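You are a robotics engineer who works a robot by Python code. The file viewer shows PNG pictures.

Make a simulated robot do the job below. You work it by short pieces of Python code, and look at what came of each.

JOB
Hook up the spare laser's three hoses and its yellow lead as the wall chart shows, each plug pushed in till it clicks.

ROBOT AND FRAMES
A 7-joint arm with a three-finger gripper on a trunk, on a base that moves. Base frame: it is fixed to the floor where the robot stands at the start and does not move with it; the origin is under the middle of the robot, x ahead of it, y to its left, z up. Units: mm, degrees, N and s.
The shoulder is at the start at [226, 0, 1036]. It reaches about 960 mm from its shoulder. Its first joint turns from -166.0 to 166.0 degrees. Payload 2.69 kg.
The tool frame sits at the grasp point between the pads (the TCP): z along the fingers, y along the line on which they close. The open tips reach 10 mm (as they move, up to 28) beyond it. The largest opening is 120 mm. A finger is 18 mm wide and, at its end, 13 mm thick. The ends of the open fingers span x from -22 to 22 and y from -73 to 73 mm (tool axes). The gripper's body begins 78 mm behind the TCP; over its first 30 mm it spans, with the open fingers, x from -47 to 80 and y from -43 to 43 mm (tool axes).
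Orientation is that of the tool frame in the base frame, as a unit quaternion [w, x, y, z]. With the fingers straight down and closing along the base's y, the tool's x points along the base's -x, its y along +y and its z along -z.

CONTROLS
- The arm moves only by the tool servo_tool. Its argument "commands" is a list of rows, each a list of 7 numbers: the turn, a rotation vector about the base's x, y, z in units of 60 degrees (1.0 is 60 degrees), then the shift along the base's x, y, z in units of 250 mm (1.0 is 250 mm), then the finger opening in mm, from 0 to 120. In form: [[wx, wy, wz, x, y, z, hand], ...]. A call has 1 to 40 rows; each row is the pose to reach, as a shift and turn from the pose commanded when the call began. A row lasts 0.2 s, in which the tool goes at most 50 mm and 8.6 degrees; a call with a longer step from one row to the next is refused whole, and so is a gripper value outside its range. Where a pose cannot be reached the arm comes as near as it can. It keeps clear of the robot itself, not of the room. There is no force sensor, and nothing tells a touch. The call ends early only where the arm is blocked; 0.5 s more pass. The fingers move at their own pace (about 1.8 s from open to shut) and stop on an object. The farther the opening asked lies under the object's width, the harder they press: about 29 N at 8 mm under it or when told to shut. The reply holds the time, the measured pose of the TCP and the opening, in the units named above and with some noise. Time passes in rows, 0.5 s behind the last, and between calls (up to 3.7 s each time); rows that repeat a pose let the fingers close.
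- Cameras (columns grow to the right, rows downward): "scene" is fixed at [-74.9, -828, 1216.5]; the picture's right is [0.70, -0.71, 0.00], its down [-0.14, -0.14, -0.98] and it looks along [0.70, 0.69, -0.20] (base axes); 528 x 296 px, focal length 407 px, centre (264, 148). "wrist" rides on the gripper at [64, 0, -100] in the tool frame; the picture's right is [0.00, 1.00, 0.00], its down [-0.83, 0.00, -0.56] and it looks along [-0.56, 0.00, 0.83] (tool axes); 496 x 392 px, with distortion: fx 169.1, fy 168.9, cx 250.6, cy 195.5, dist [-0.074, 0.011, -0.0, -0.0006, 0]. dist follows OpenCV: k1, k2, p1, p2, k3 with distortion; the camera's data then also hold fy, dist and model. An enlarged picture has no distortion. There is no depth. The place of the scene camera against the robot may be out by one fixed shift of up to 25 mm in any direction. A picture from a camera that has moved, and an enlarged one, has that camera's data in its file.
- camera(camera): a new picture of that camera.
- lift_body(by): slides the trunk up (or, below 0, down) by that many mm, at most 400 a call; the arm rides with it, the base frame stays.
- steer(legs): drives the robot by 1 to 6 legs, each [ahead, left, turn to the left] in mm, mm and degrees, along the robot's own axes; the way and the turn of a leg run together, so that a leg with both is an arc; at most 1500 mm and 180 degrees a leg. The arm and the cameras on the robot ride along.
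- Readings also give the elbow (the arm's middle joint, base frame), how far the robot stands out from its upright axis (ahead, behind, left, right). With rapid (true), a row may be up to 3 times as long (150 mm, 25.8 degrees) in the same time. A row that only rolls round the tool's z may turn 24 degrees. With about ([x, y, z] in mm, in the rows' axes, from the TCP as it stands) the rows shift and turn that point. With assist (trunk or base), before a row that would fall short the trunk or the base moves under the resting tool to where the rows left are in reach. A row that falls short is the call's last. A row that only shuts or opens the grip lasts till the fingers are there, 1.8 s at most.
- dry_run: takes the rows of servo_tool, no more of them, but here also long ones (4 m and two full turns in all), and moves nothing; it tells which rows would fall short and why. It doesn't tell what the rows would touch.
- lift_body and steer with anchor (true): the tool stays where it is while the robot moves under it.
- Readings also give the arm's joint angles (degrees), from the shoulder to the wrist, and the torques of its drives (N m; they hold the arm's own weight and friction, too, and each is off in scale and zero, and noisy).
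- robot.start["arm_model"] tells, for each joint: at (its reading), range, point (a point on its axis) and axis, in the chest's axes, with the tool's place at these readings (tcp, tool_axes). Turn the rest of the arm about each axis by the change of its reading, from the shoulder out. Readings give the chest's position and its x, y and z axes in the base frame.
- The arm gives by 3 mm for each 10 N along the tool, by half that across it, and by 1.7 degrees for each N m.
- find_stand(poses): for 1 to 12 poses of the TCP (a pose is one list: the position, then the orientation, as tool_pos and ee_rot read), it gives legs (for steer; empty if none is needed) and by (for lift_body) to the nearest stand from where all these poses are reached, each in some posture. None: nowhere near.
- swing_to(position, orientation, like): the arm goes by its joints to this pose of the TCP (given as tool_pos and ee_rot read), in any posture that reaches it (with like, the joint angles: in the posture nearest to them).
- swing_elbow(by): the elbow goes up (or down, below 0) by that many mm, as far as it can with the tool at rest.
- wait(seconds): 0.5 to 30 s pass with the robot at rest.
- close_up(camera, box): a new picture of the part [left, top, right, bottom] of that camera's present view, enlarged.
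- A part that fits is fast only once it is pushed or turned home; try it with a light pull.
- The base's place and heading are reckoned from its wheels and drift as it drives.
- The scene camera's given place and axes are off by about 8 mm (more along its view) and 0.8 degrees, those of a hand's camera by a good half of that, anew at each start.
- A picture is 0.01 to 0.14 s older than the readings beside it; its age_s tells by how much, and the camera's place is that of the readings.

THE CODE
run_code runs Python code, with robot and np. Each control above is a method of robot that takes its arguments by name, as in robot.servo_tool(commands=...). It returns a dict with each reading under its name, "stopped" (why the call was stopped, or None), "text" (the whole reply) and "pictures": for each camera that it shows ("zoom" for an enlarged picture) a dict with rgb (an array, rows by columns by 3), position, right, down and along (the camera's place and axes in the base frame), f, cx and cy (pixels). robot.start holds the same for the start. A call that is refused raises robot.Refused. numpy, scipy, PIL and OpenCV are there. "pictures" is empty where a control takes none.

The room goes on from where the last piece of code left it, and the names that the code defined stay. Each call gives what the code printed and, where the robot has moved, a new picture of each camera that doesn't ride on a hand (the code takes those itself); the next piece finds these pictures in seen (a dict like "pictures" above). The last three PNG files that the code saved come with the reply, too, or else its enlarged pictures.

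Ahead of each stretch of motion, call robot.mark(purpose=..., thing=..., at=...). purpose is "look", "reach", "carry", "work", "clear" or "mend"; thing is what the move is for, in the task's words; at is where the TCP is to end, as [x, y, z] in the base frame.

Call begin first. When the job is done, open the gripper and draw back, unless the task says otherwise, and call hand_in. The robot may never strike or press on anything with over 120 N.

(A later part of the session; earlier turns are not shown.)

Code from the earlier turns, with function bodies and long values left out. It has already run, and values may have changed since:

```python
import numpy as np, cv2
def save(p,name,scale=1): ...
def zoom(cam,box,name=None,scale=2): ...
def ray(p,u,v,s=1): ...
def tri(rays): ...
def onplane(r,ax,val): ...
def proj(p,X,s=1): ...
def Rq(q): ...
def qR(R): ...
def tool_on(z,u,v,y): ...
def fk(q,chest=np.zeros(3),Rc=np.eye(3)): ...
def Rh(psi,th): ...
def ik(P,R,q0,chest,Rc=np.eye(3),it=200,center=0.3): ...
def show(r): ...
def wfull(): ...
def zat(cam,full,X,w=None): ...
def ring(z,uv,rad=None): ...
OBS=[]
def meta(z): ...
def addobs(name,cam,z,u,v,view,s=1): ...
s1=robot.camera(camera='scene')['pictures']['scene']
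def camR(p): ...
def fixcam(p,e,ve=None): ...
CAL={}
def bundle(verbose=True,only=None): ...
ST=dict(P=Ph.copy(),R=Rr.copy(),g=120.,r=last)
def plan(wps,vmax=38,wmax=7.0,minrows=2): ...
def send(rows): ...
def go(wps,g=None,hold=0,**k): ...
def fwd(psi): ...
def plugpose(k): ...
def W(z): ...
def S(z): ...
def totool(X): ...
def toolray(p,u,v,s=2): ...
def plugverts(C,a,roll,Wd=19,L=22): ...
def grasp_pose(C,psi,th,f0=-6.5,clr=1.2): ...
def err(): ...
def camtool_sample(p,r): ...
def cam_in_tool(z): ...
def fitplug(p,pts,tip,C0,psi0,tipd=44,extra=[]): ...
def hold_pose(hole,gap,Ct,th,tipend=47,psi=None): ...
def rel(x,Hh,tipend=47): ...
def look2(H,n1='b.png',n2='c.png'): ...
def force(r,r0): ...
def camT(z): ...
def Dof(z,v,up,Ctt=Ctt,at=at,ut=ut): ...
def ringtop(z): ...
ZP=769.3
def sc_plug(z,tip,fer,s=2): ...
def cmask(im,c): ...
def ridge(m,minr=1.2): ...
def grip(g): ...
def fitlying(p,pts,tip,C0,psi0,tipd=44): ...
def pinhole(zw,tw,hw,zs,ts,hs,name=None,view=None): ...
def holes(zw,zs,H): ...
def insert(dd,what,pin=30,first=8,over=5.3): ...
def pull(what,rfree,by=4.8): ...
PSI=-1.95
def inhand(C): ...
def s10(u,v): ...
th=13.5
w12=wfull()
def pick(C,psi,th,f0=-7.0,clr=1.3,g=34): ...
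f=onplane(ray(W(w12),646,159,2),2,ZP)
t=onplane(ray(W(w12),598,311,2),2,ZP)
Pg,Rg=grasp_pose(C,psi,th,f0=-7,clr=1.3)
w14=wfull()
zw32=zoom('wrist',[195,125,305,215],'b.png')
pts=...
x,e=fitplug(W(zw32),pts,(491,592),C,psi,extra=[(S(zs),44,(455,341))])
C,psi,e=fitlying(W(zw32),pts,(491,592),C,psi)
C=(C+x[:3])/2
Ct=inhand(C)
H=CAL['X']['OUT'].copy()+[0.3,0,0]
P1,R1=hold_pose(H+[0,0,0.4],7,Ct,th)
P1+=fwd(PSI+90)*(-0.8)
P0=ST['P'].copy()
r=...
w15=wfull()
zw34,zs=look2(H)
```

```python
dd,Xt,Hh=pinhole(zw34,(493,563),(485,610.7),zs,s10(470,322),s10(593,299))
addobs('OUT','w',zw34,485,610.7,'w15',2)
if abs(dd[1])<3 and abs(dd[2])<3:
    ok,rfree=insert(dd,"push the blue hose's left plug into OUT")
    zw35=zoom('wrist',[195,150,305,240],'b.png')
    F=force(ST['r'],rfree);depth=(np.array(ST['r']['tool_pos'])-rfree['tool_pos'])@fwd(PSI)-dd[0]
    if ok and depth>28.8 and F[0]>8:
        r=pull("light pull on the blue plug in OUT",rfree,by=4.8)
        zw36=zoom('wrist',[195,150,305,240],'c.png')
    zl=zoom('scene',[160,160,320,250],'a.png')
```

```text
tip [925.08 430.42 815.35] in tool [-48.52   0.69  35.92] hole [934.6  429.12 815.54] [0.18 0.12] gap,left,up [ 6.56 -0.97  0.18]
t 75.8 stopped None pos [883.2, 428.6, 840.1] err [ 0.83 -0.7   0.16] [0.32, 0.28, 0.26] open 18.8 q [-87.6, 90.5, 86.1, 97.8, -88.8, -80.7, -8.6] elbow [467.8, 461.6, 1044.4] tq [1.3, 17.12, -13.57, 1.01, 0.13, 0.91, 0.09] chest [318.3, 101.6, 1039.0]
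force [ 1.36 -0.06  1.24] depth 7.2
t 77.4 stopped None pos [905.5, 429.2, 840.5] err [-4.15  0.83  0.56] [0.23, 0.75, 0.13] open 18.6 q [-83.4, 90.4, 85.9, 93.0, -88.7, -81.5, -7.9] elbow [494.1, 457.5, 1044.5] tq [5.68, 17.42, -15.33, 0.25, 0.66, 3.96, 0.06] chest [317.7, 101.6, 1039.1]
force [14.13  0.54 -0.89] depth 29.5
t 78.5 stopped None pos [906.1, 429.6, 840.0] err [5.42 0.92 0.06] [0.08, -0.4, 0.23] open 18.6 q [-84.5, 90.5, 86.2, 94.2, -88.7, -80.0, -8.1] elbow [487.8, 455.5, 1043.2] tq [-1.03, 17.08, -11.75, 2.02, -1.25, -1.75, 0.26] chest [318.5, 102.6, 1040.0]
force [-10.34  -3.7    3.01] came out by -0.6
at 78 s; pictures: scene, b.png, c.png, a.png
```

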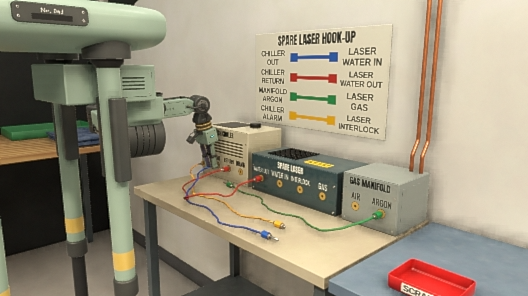

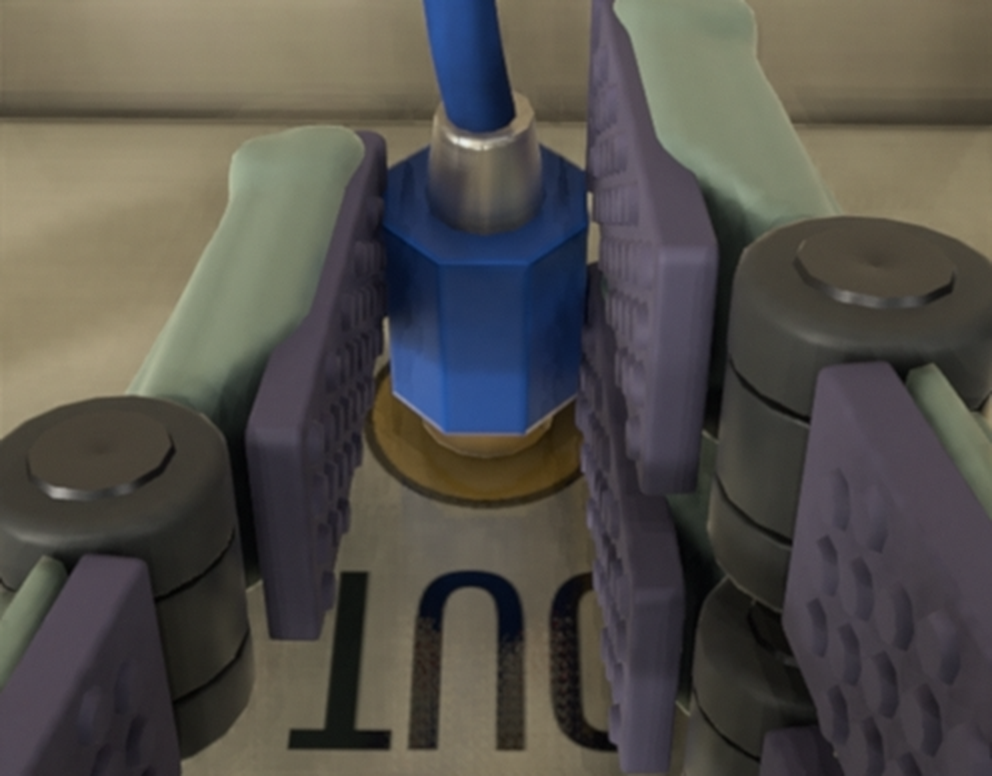

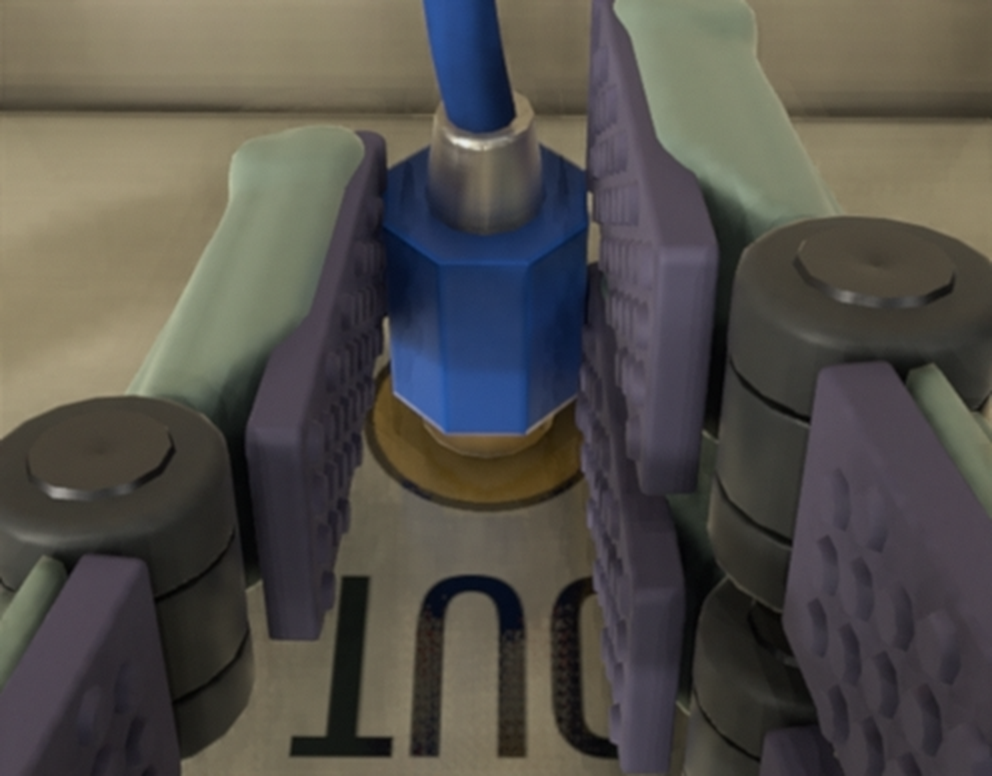

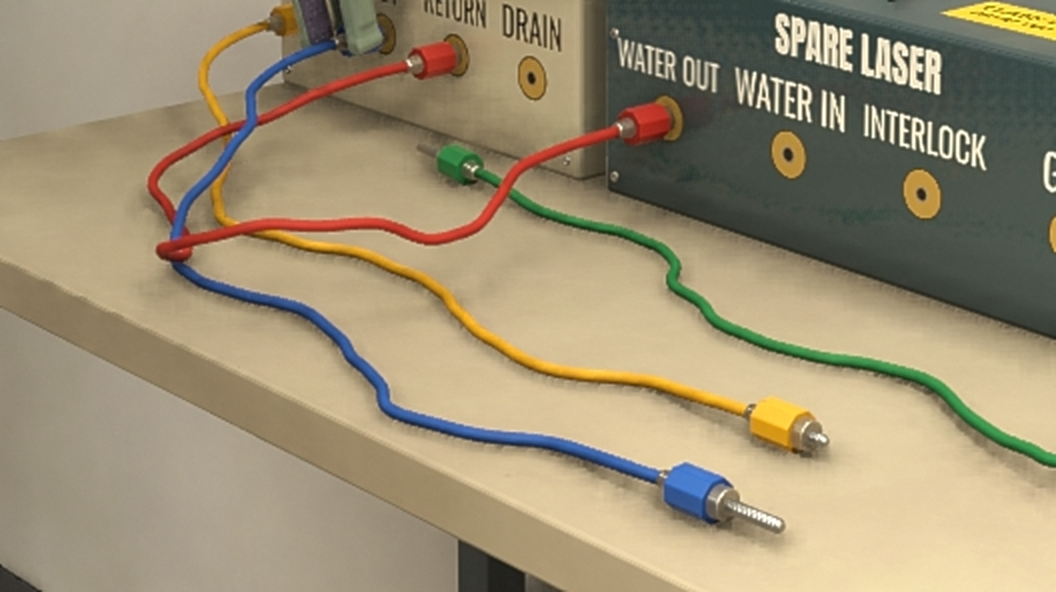

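```python
t,f,psi,L=sc_plug(zl,(822,440),(751,410));print(t,f,psi,L)
print(sc_plug(zl,(778,524),(663,476)))
C=(f+21*fwd(psi)+t-24*fwd(psi))/2;th=8
Pg,Rg=grasp_pose(C,psi,th,f0=-7,clr=1.5);print(C,Pg)
robot.mark(purpose="clear",thing="blue plug in OUT",at=list(ST['P']+[-8,0,28]))
r=grip(34)
robot.mark(purpose="reach",thing="yellow lead's right plug",at=list(Pg))
P0=ST['P'].copy()
r=go([(P0+[-9,0,27],ST['R'],34),(np.array([835,350,905]),Rh(-15,12),34),(np.array([770,100,905]),Rh(-60,9),34),(Pg+[2,18,58],Rh(psi+3,th),34),(Pg+[0,0,32],Rg,34)],hold=1,vmax=42)
w16=wfull();camtool_sample(w16,r);save(w16,'a.png',2)
zw37=zoom('wrist',[195,125,305,215],'b.png')
zs=zat('scene',S(s1),C+[0,0,25]);save(zs,'c.png',2)
```

```text
[ 732.99 -122.51  769.3 ] [735.73 -77.82 769.3 ] -93.5144079286834 44.766692014041965
(array([ 656.77, -168.18,  769.3 ]), array([ 657.19, -102.6 ,  769.3 ]), np.float64(-90.36608198072649), np.float64(65.58093388636863))
[734.45 -98.67 769.3 ] [735.12 -87.82 792.39]
t 79.2 stopped None pos [900.2, 429.4, 840.6] err [-0.48  0.72  0.66] [-0.27, -0.05, 0.3] open 34.0 q [-84.9, 90.5, 86.1, 94.4, -89.1, -80.4, -7.9] elbow [487.5, 457.6, 1045.7] tq [1.31, 17.35, -12.34, 0.27, -0.06, 0.36, 0.12] chest [317.8, 101.4, 1038.2]
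t 83.2 stopped None pos [736.5, -87.2, 824.2] err [ 1.38  0.62 -0.19] [0.3, 0.14, -0.23] open 34.0 q [-40.2, 95.3, 88.3, 132.0, -95.5, -79.9, 2.0] elbow [712.6, 307.5, 1069.4] tq [1.06, 11.48, -10.38, 0.11, 0.03, 0.41, 0.06] chest [318.1, 101.2, 1035.8]
at 83 s; pictures: scene, a.png, b.png, c.png
```

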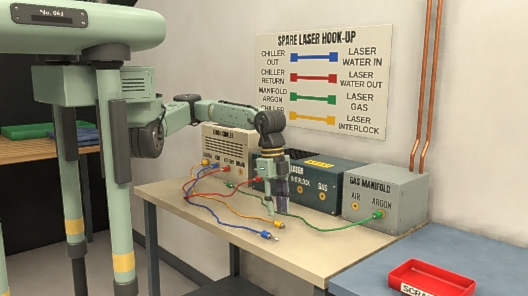

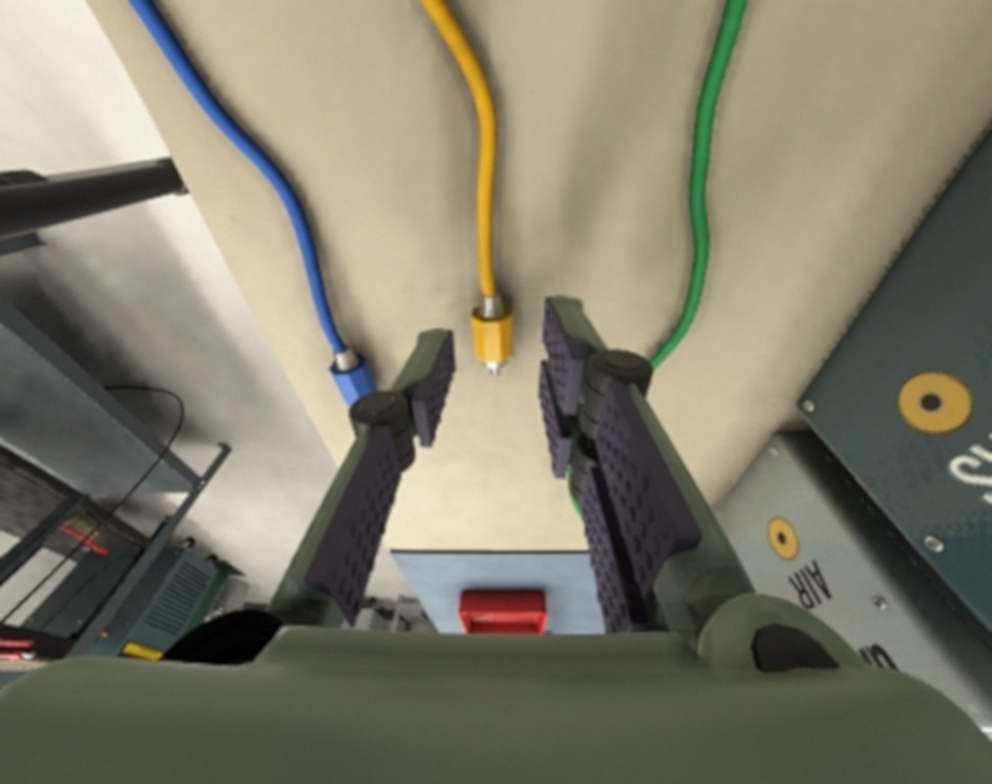

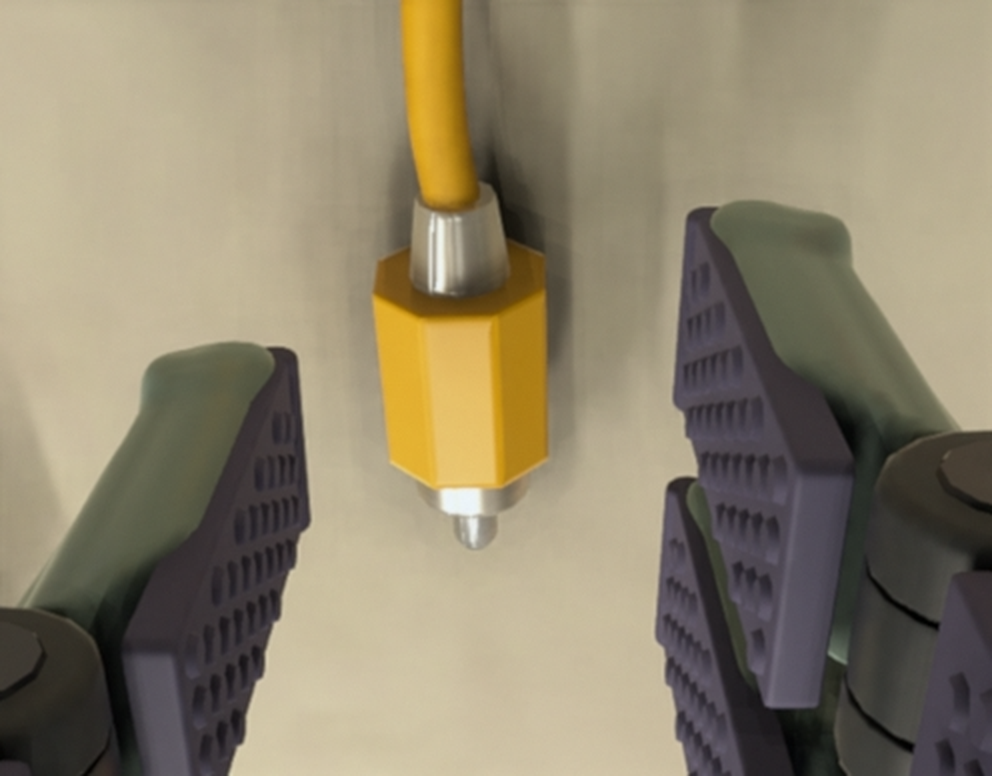

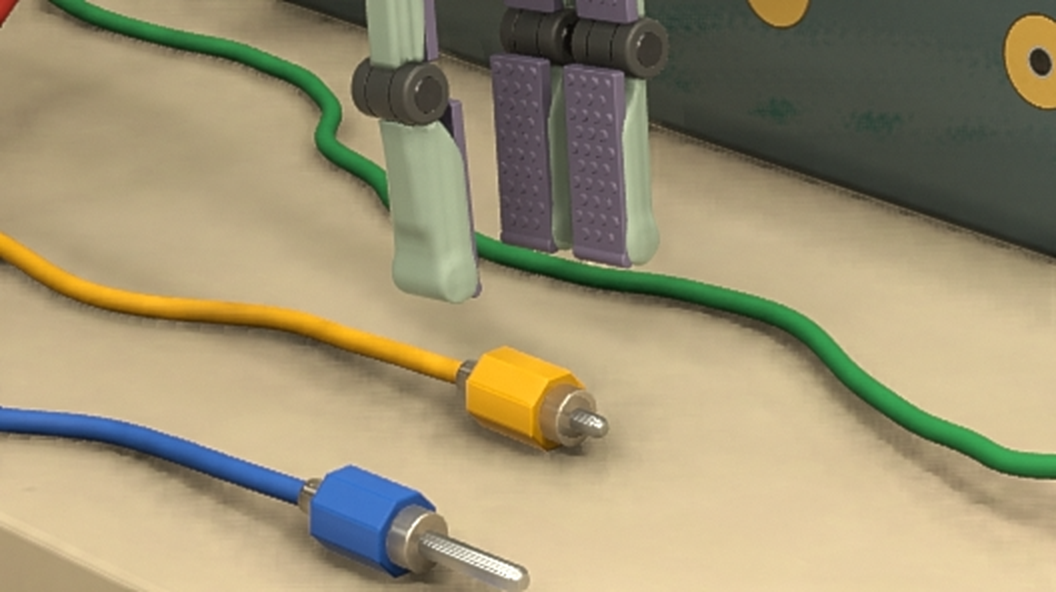

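```python
pts={(0,1):(498,316),(0,2):(424,319),(0,3):(373,295),(0,0):(546,286),(0,4):(377,262),(0,7):(544,254),(1,1):(502,486),(1,2):(436,488),(1,3):(391,463),(1,0):(549,457)}
print(fitplug(W(zw37),pts,(475,529),C,psi,tipd=24))
x,e=fitplug(W(zw37),pts,(475,529),C,psi,tipd=24,extra=[(S(zs),24,(595,425))]);print(x,e)
C,psi,e=fitlying(W(zw37),pts,(475,529),C,psi,tipd=24);print(C,psi,e)
assert e<8 and np.linalg.norm(C-x[:3])<2
C=(C+x[:3])/2
zw38,zs=pick(C,psi,th,f0=-7.0,clr=1.7);Ct=inhand(C);print(Ct)
```

```text
(array([ 732.68, -101.05,  771.04,  -91.71,   -0.7 ,   -2.26]), np.float64(2.1396111787881864))
[ 732.65 -100.96  771.11  -91.89   -1.     -2.5 ] 4.803842647989313
[ 732.69 -102.17  769.3 ] -91.31236148609607 4.447187451309958
Traceback (most recent call last):
  File "code55", line 6, in <module>
    assert e<8 and np.linalg.norm(C-x[:3])<2
           ^^^^^^^^^^^^^^^^^^^^^^^^^^^^^^^^^
AssertionError
at 83 s; pictures: none, as the robot has not moved
```

```python
Tm=np.array(r['tool_pos']);Rm=Rq(r['ee_rot'])
for n,a,b in [('B front',(655,640),(627,266)),('A rear',(686,211),(501,246)),('tip',(475,529),(595,425)),('ft1',(436,488),(555,381)),('rt1',(424,319),(488,353)),('rs1',(373,295),(467,376))]:
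    X,e=tri([ray(W(zw37),*a,2),ray(S(zs),*b,2)]);print(n,X,totool(X),round(e[0],2))
za=zat('wrist',W(w16),CAL['X']['GAS']);a=ring(za,proj(W(za),CAL['X']['GAS']));print(a[0],proj(W(za),CAL['X']['GAS']))
Xg,e=tri([ray(W(za),*a[0]),ray(S([o for o in OBS if o['n']=='GAS' and o['cam']=='s'][0]['p']),*[[o['u'],o['v']] for o in OBS if o['n']=='GAS' and o['cam']=='s'][0])]);print(Xg,e,CAL['X']['GAS'])
```

```text
B front [ 751.84 -115.31  802.4 ] [-23.88  17.2   25.19] 0.29
A rear [754.29 -71.9  795.29] [20.16 16.83 26.4 ] 0.57
tip [ 731.5  -124.69  770.59] [-30.2   -2.39  58.2 ] 0.74
ft1 [ 728.81 -112.99  778.65] [-19.88  -5.86  48.67] 0.15
rt1 [729.46 -90.67 779.27] [ 2.14 -6.67 45.07] 0.08
rs1 [723.62 -89.8  774.85] [  3.23 -12.55  49.4 ] 0.44
[309.93 201.7 ] [322.29 194.44]
[ 915.74 -113.6   815.83] [0.04840307386539716, 0.048403073865499406] [ 917.19 -112.56  815.29]
at 83 s; pictures: 205_zoom.png
```

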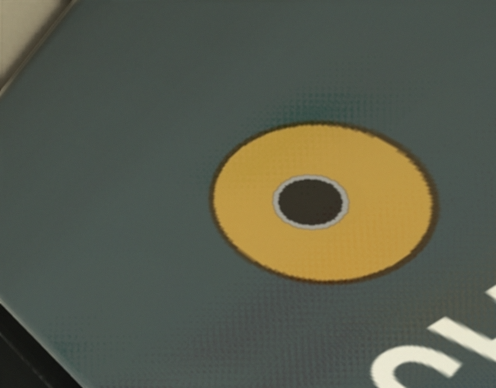

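```python
C=np.array([733.0,-102.0,769.2]);psi=-91.4
zw38,zs=pick(C,psi,th,f0=-7.0,clr=1.5);Ct=inhand(C);print(Ct)
```

```text
[733.27 -91.13 792.39]
t 84.3 stopped None pos [733.6, -91.4, 792.1] err [ 0.33 -0.27 -0.29] [-0.11, -0.11, -0.22] open 34.0 q [-39.6, 93.0, 93.7, 132.8, -89.3, -77.0, -1.7] elbow [717.5, 301.7, 1053.3] tq [0.49, 12.29, -10.99, 1.15, 0.02, 0.35, 0.06] chest [317.5, 100.2, 1039.0]
[ 0.33 -0.27 -0.29]
t 85.3 stopped None pos [733.7, -91.4, 792.4] err [ 0.43 -0.27  0.01] [-0.11, -0.11, -0.22] open 18.9 q [-39.6, 93.0, 93.7, 132.8, -89.3, -77.0, -1.7] elbow [717.5, 301.7, 1053.3] tq [0.88, 11.72, -10.58, 0.47, -0.04, 0.31, 0.08] chest [317.4, 100.2, 1039.0]
[-7.24  0.2  24.46]
at 85 s; pictures: scene, b.png, c.png
```

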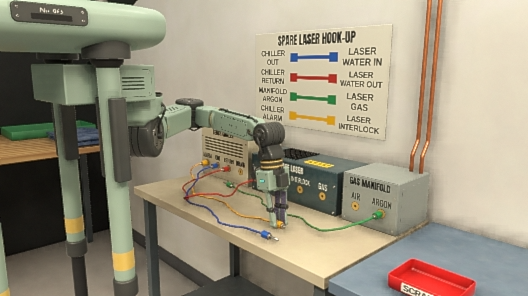

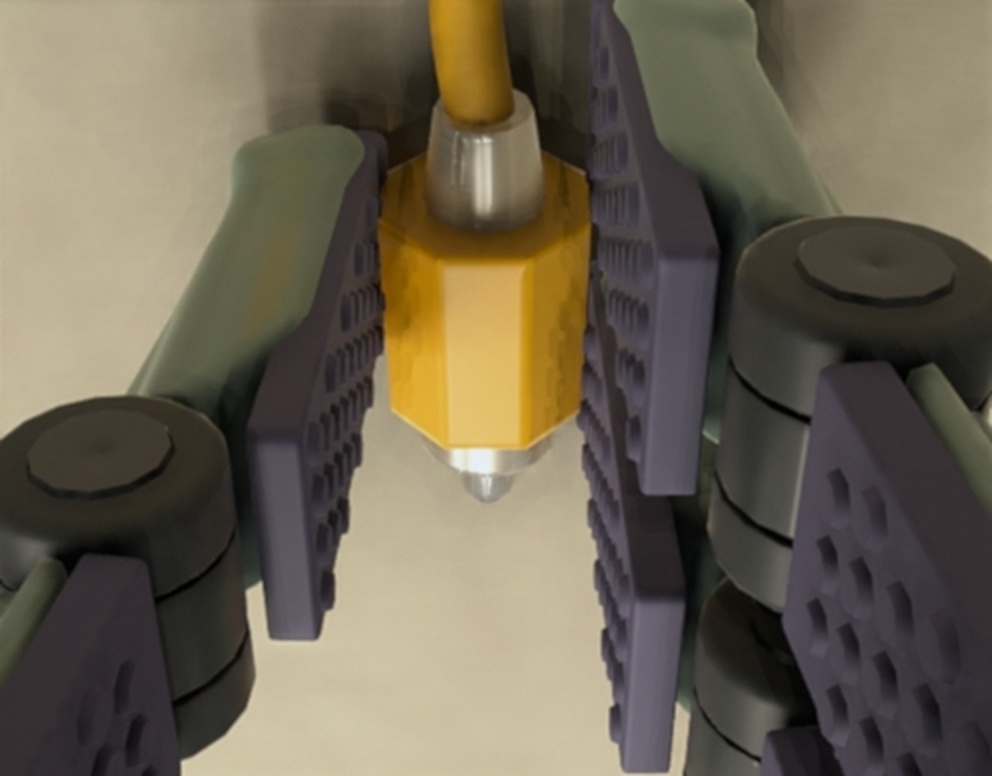

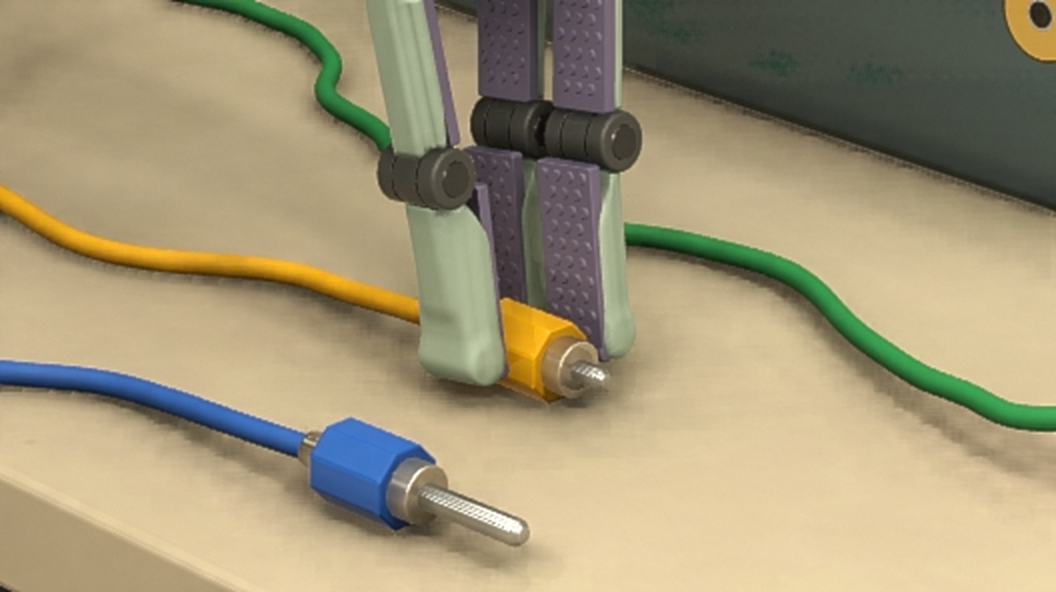

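```python
H=CAL['X']['INTERLOCK'].copy()
P1,R1=hold_pose(H+[0,0,0.8],7,Ct,th,tipend=26.7);P1+=fwd(PSI+90)*(-0.6);print(P1)
robot.mark(purpose="carry",thing="yellow lead's right plug to the laser's INTERLOCK socket",at=list(P1))
P0=ST['P'].copy()
r=go([(P0+[6,3,25],Rh(psi+4,th),10),(np.array([805,-45,850]),Rh(-45,th),10),(P1-fwd(PSI)*14+[0,-1,2],Rh(-6,th),10),(P1,R1,10)],hold=1)
w17=wfull();camtool_sample(w17,r)
zw39,zs=look2(H);holes(zw39,zs,H)
save(zs['rgb'][110:175,240:330],'a.png',10)
```

```text
[876.04 -17.83 839.26]
t 88.9 stopped None pos [876.3, -17.3, 839.1] err [ 0.26  0.53 -0.16] [0.13, -0.38, 0.01] open 18.9 q [-42.8, 100.9, 91.6, 116.0, -91.1, -81.3, -71.7] elbow [703.3, 317.4, 1105.3] tq [0.45, 14.28, -11.71, -0.36, 0.28, 0.22, 0.03] chest [318.1, 101.3, 1036.6]
auto hole [480.   529.69] [597.4  272.38]
at 89 s; pictures: scene, b.png, c.png, a.png
```

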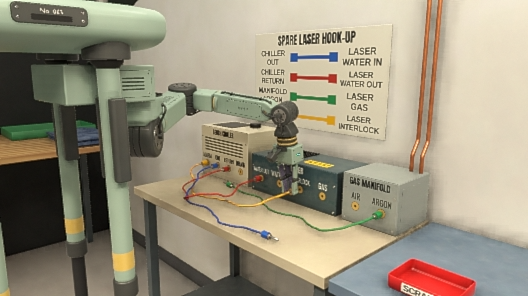

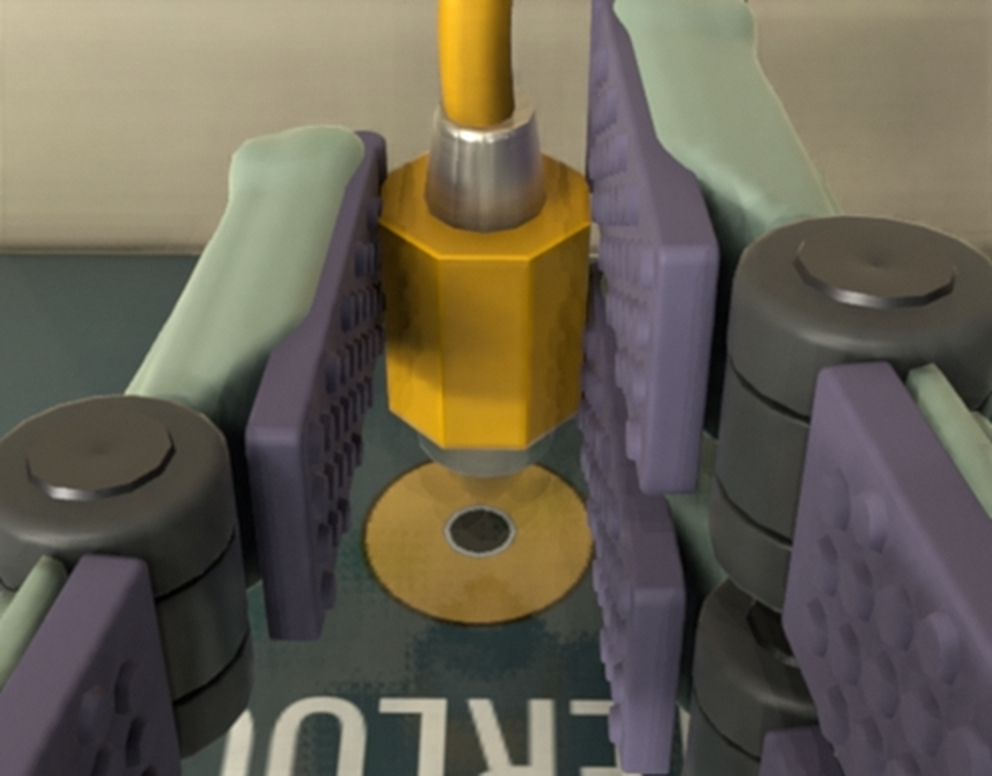

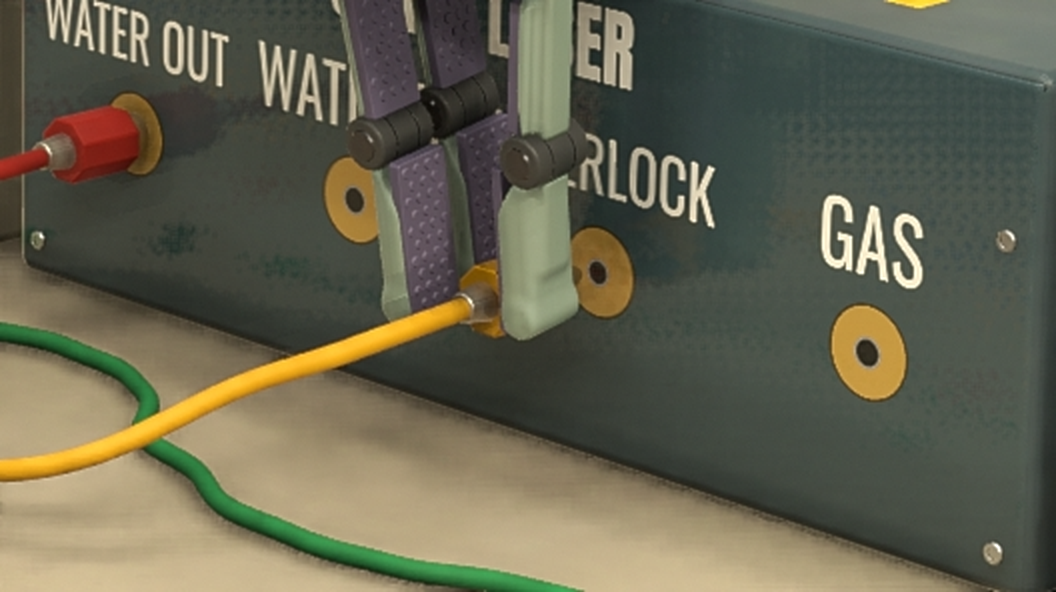

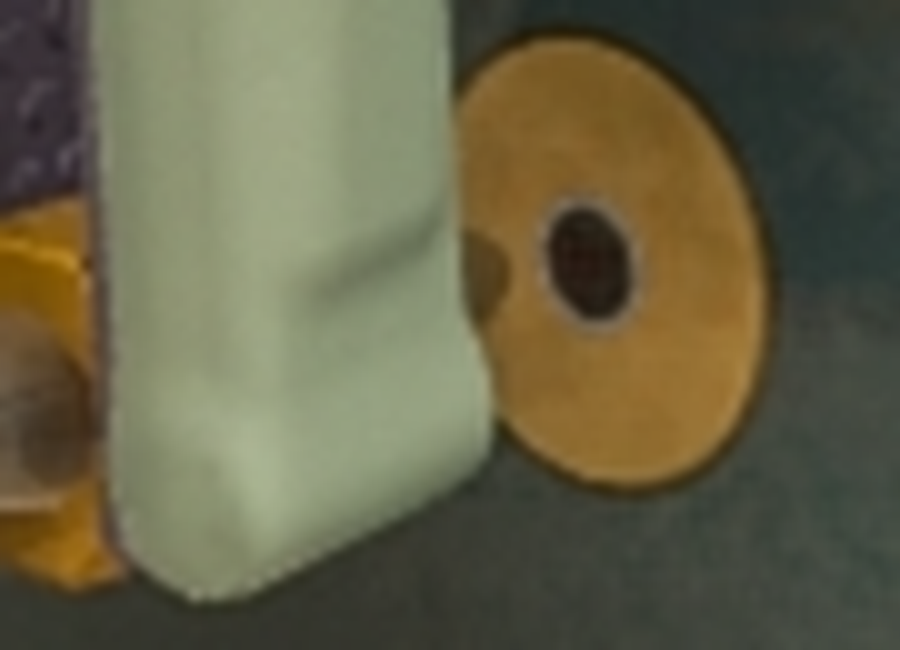

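```python
dd,Xt,Hh=pinhole(zw39,(486,478),(480,529.7),zs,s10(463,278),s10(589,263));dd[0]+=0.4
addobs('INTERLOCK','w',zw39,480,529.7,'w17',2)
if abs(dd[1])<3 and abs(dd[2])<3:
    ok,rfree=insert(dd,"push the yellow lead's right plug into INTERLOCK",pin=9.8,first=5.5,over=5.6)
    zw40=zoom('wrist',[195,150,305,240],'b.png')
    F=force(ST['r'],rfree);depth=(np.array(ST['r']['tool_pos'])-rfree['tool_pos'])@fwd(PSI)-dd[0]
    if ok and depth>8.8 and F[0]>8:
        r=pull("light pull on the yellow plug in INTERLOCK",rfree,by=4.8)
        zw41=zoom('wrist',[195,150,305,240],'c.png')
    zl=zoom('scene',[170,165,330,255],'a.png')
```

```text
tip [910.58 -17.6  816.29] in tool [-30.59   0.81  27.56] hole [919.78 -18.69 815.3 ] [0.08 0.24] gap,left,up [ 6.23 -0.77 -1.  ]
t 89.9 stopped None pos [886.7, -18.3, 838.6] err [-1.44  0.72  0.33] [0.15, 0.19, -0.11] open 18.9 q [-41.6, 101.2, 92.1, 113.4, -92.2, -81.2, -70.0] elbow [705.1, 308.1, 1105.6] tq [1.55, 14.65, -12.7, -2.45, 1.48, 1.15, 0.19] chest [317.7, 101.0, 1036.3]
force [ 5.83 -1.85 -0.48] depth 3.8
t 90.7 stopped None pos [893.9, -18.7, 838.1] err [-4.14  0.66 -0.17] [0.39, 0.77, -0.09] open 18.9 q [-40.9, 101.0, 92.1, 111.5, -92.6, -81.7, -68.8] elbow [710.6, 307.8, 1104.2] tq [0.63, 16.06, -14.0, -4.89, 3.62, 2.43, 0.11] chest [317.5, 101.0, 1036.3]
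force [15.42 -3.31 -1.26] depth 11.0
t 91.5 stopped None pos [893.8, -18.7, 837.8] err [ 4.71  0.35 -0.47] [0.02, -0.38, -0.0] open 18.9 q [-41.6, 101.0, 92.0, 113.0, -91.2, -81.0, -69.8] elbow [705.5, 308.9, 1100.8] tq [2.41, 13.44, -11.22, 2.01, -1.65, -0.2, 0.09] chest [318.9, 102.6, 1036.2]
force [-7.73 -1.08  0.86] came out by 0.1
at 92 s; pictures: scene, b.png, c.png, a.png
```

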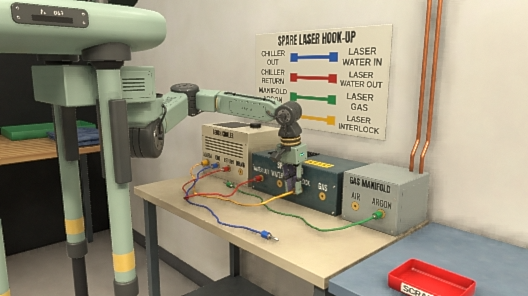

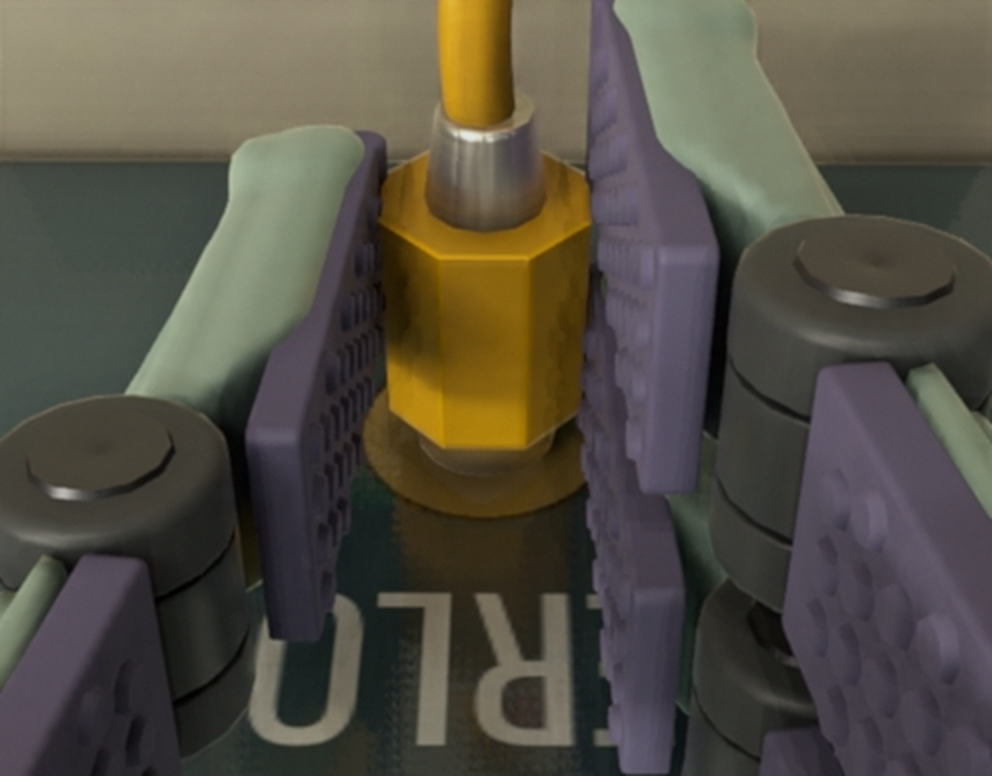

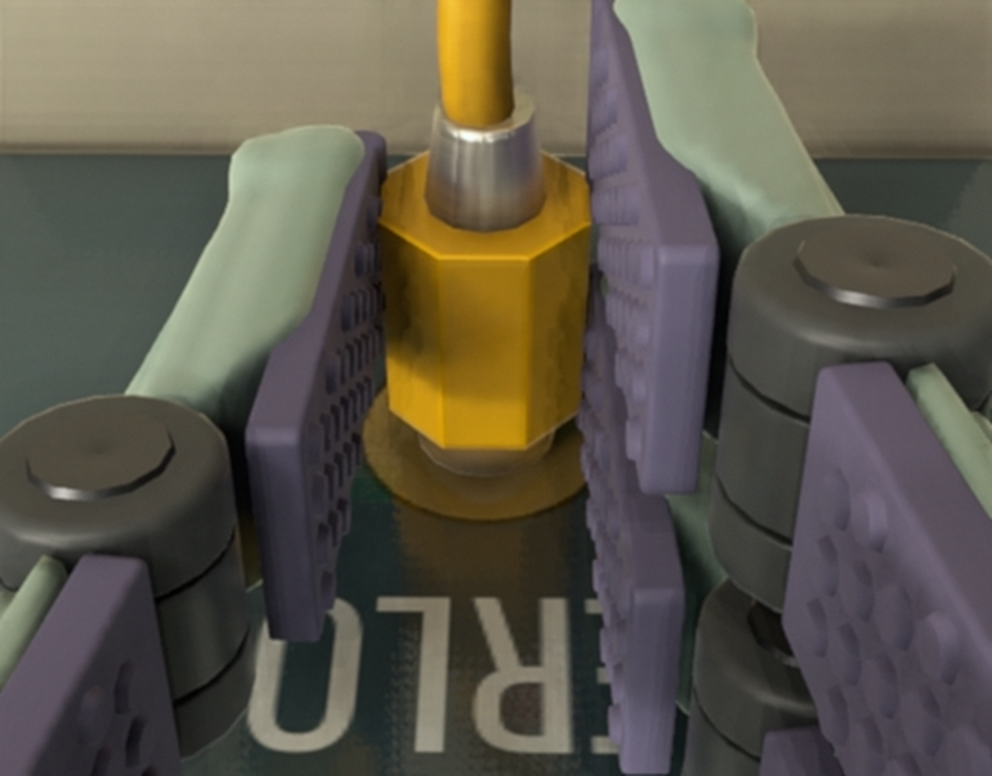

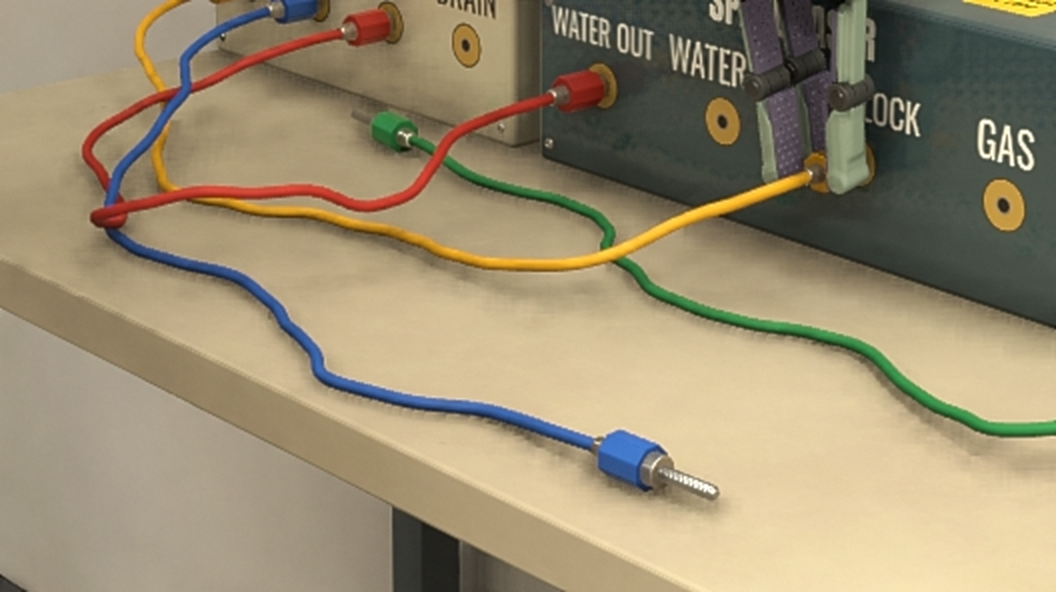

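```python
t,f,psi,L=sc_plug(zl,(711,492),(596,443));print(t,f,psi,L)
C=(f+21*fwd(psi)+t-44*fwd(psi))/2+[-1,-2,0];th=8
Pg,Rg=grasp_pose(C,psi,th,f0=-7,clr=1.5);print(C,Pg)
robot.mark(purpose="clear",thing="yellow plug in INTERLOCK",at=list(ST['P']+[-8,0,28]))
r=grip(34)
robot.mark(purpose="reach",thing="blue hose's right plug",at=list(Pg))
P0=ST['P'].copy()
r=go([(P0+[-9,0,26],ST['R'],34),(np.array([790,-65,880]),Rh(-38,th),34),(Pg+[16,5,56],Rh(psi+8,th),34),(Pg+[0,0,32],Rg,34)],hold=1)
w18=wfull();camtool_sample(w18,r);save(w18,'a.png',2)
zw42=zoom('wrist',[195,125,305,215],'b.png')
zs=zat('scene',S(s1),C+[0,0,25]);save(zs,'c.png',2)
```

```text
[ 655.88 -168.36  769.3 ] [ 656.98 -102.1   769.3 ] -90.95179317174049 66.2682995088499
[ 655.62 -125.73  769.3 ] [ 655.8  -114.87  792.39]
t 92.3 stopped None pos [889.1, -18.4, 839.0] err [0.01 0.65 0.73] [0.14, 0.08, 0.01] open 33.7 q [-41.5, 101.0, 91.8, 113.0, -91.9, -81.4, -69.9] elbow [703.8, 310.8, 1102.5] tq [0.88, 14.18, -11.6, -1.09, 0.1, 0.07, 0.12] chest [318.0, 100.2, 1037.0]
t 96.0 stopped None pos [655.6, -114.5, 824.8] err [-0.2   0.37  0.41] [-0.11, -0.07, -0.1] open 33.7 q [-33.7, 95.4, 88.0, 142.0, -92.4, -79.4, -17.6] elbow [736.8, 270.7, 1071.8] tq [1.15, 11.3, -9.69, 0.0, -0.05, 0.18, 0.06] chest [318.8, 101.5, 1038.6]
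at 96 s; pictures: scene, a.png, b.png, c.png
```

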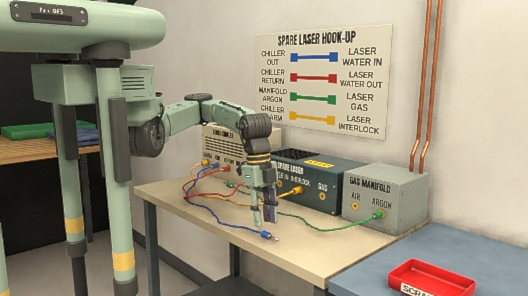

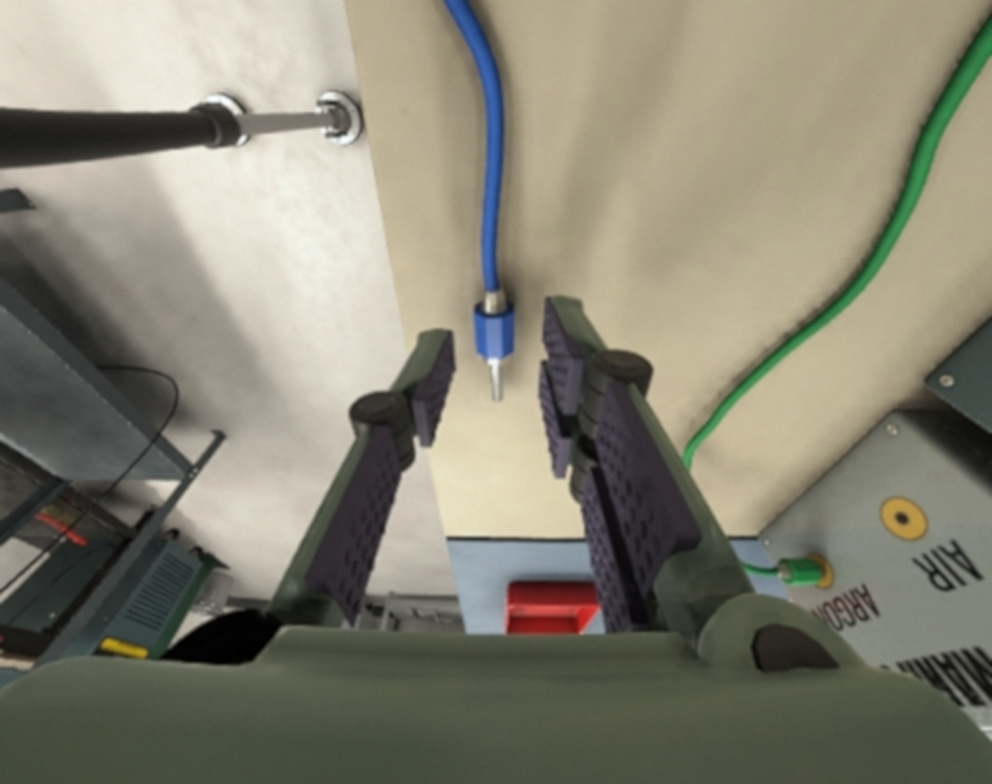

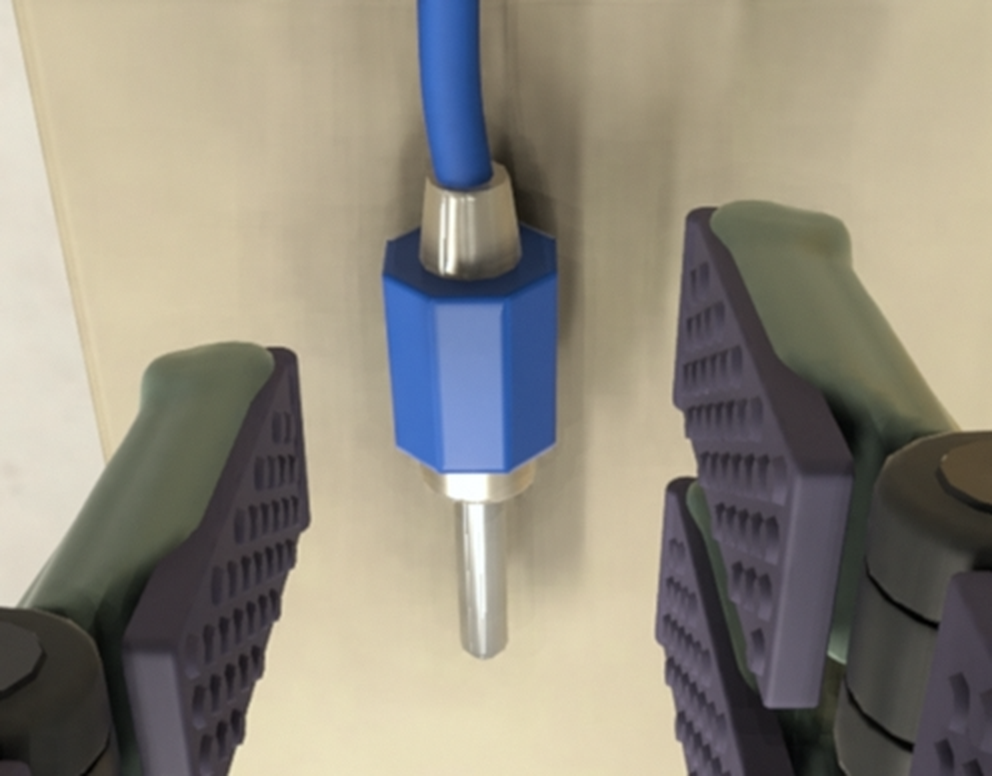

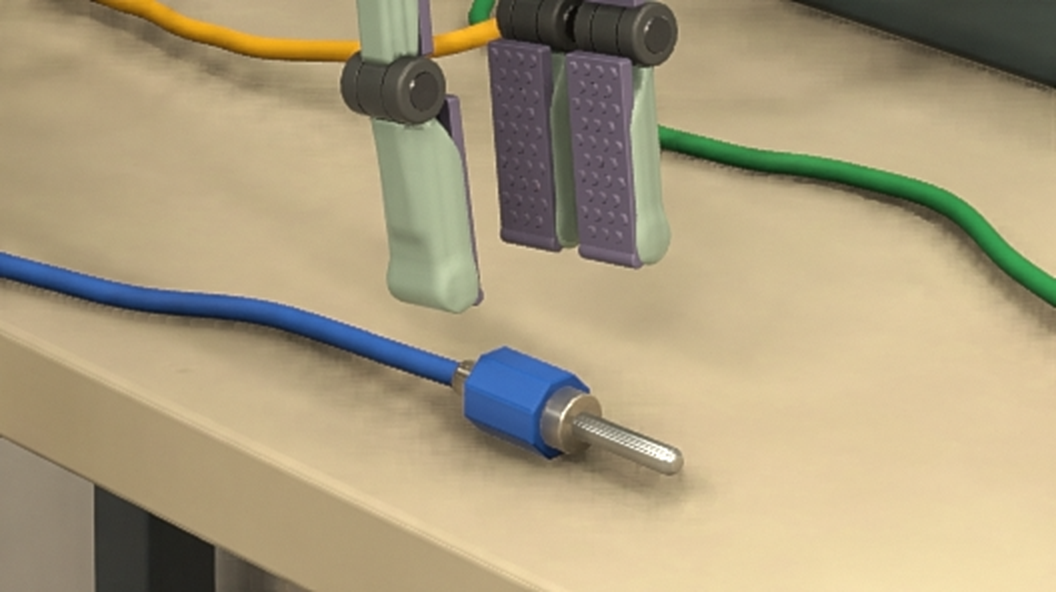

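```python
pts={(0,1):(507,298),(0,2):(434,299),(0,3):(383,276),(0,0):(557,272),(0,4):(386,241),(0,7):(555,238),(1,1):(508,472),(1,2):(443,472),(1,3):(397,446),(1,0):(555,442)}
x,e=fitplug(W(zw42),pts,(484,636),C,psi,extra=[(S(zs),44,(670,460))]);print(x,e)
C,psi,e=fitlying(W(zw42),pts,(484,636),C,psi);print(C,psi,e)
assert e<8 and np.linalg.norm(C-x[:3])<2.5
zw43,zs=pick(C,psi,th,f0=-6.8,clr=1.6);Ct=inhand(C);print(Ct)
```

```text
[ 654.91 -126.3   770.18  -89.82   -0.58   -1.32] 2.37288934901062
[ 654.97 -126.87  769.3 ] -89.63093832040192 3.222473465079247
[ 654.9  -116.21  792.49]
t 97.0 stopped None pos [656.6, -116.2, 791.6] err [ 1.7   0.01 -0.89] [-0.03, 0.09, -0.29] open 33.7 q [-32.9, 93.8, 94.0, 142.0, -86.6, -77.0, -19.5] elbow [737.2, 267.6, 1059.5] tq [0.57, 10.78, -9.61, 1.07, 0.12, 0.3, 0.03] chest [318.9, 101.5, 1038.6]
[ 1.7   0.01 -0.89]
t 98.0 stopped None pos [656.7, -116.2, 791.8] err [ 1.8   0.01 -0.69] [-0.03, 0.1, -0.05] open 18.8 q [-32.9, 93.8, 94.0, 142.0, -86.5, -77.0, -19.8] elbow [737.2, 267.6, 1059.5] tq [1.1, 10.97, -9.47, 0.65, 0.07, 0.32, 0.14] chest [318.8, 101.5, 1038.6]
[-7.42  0.2  23.77]
at 98 s; pictures: scene, b.png, c.png
```

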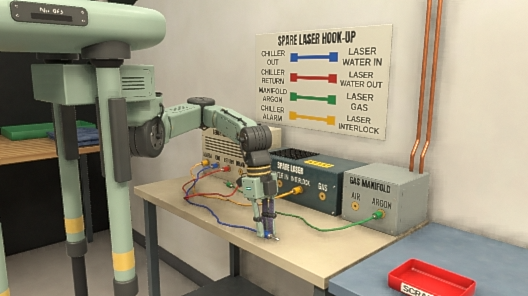

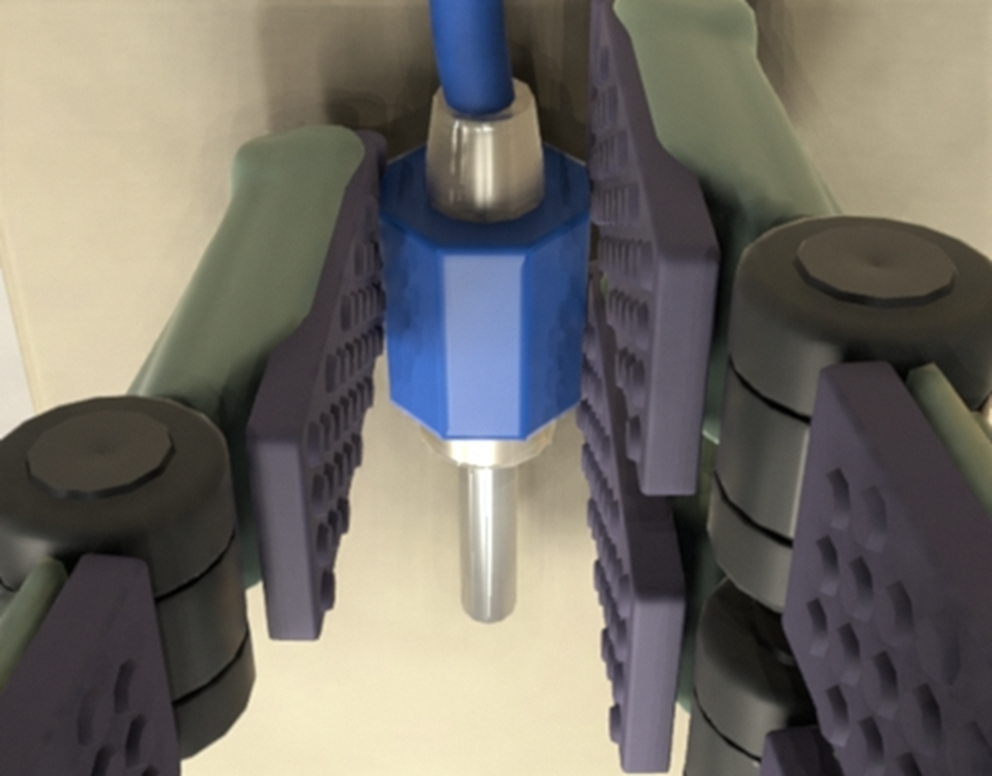

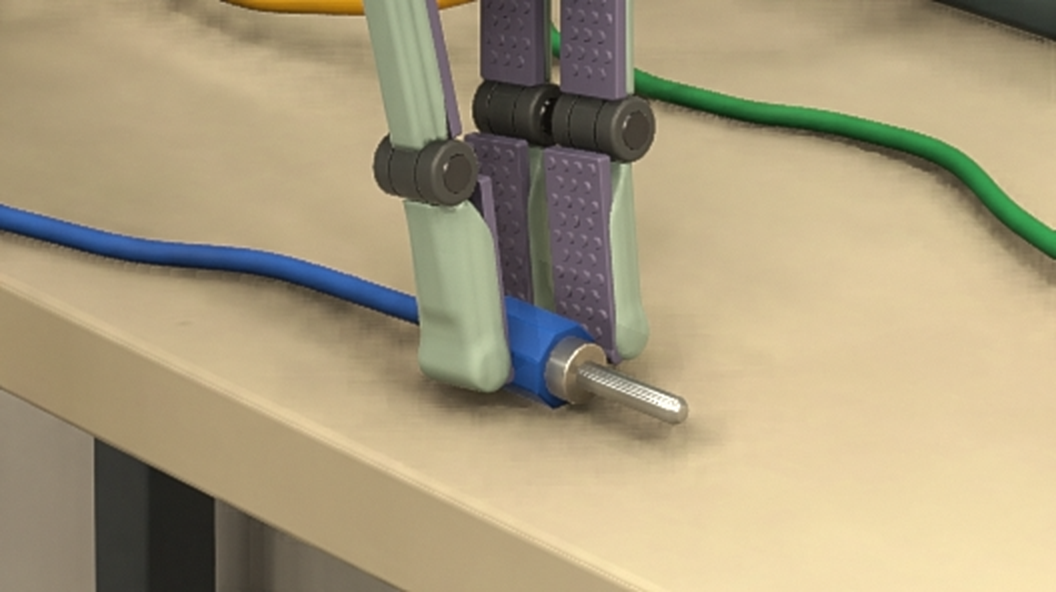

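```python
H=CAL['X']['WIN'].copy()
P1,R1=hold_pose(H+[0,0,0.5],7,Ct,th);P1+=fwd(PSI+90)*(-0.7);print(P1)
robot.mark(purpose="carry",thing="blue hose's right plug to the laser's WATER IN socket",at=list(P1))
P0=ST['P'].copy()
r=go([(P0+[8,5,28],Rh(psi+4,th),10),(np.array([760,-5,875]),Rh(-45,th),10),(P1-fwd(PSI)*18+[0,-5,9],Rh(-6,th),10),(P1,R1,10)],hold=1)
w19=wfull();camtool_sample(w19,r)
zw44,zs=look2(H);holes(zw44,zs,H)
save(zs['rgb'][110:175,240:330],'a.png',10)
```

```text
[858.81  76.74 838.21]
t 101.6 stopped None pos [859.2, 77.6, 838.4] err [0.39 0.86 0.19] [-0.08, 0.08, -0.12] open 18.8 q [-58.2, 99.0, 89.7, 122.0, -90.8, -81.7, -62.3] elbow [635.6, 384.7, 1094.4] tq [0.23, 13.77, -11.65, -0.15, 0.26, 0.21, 0.06] chest [317.4, 101.4, 1038.2]
auto hole [484.54 661.26] [604.81 278.15]
at 102 s; pictures: scene, b.png, c.png, a.png
```

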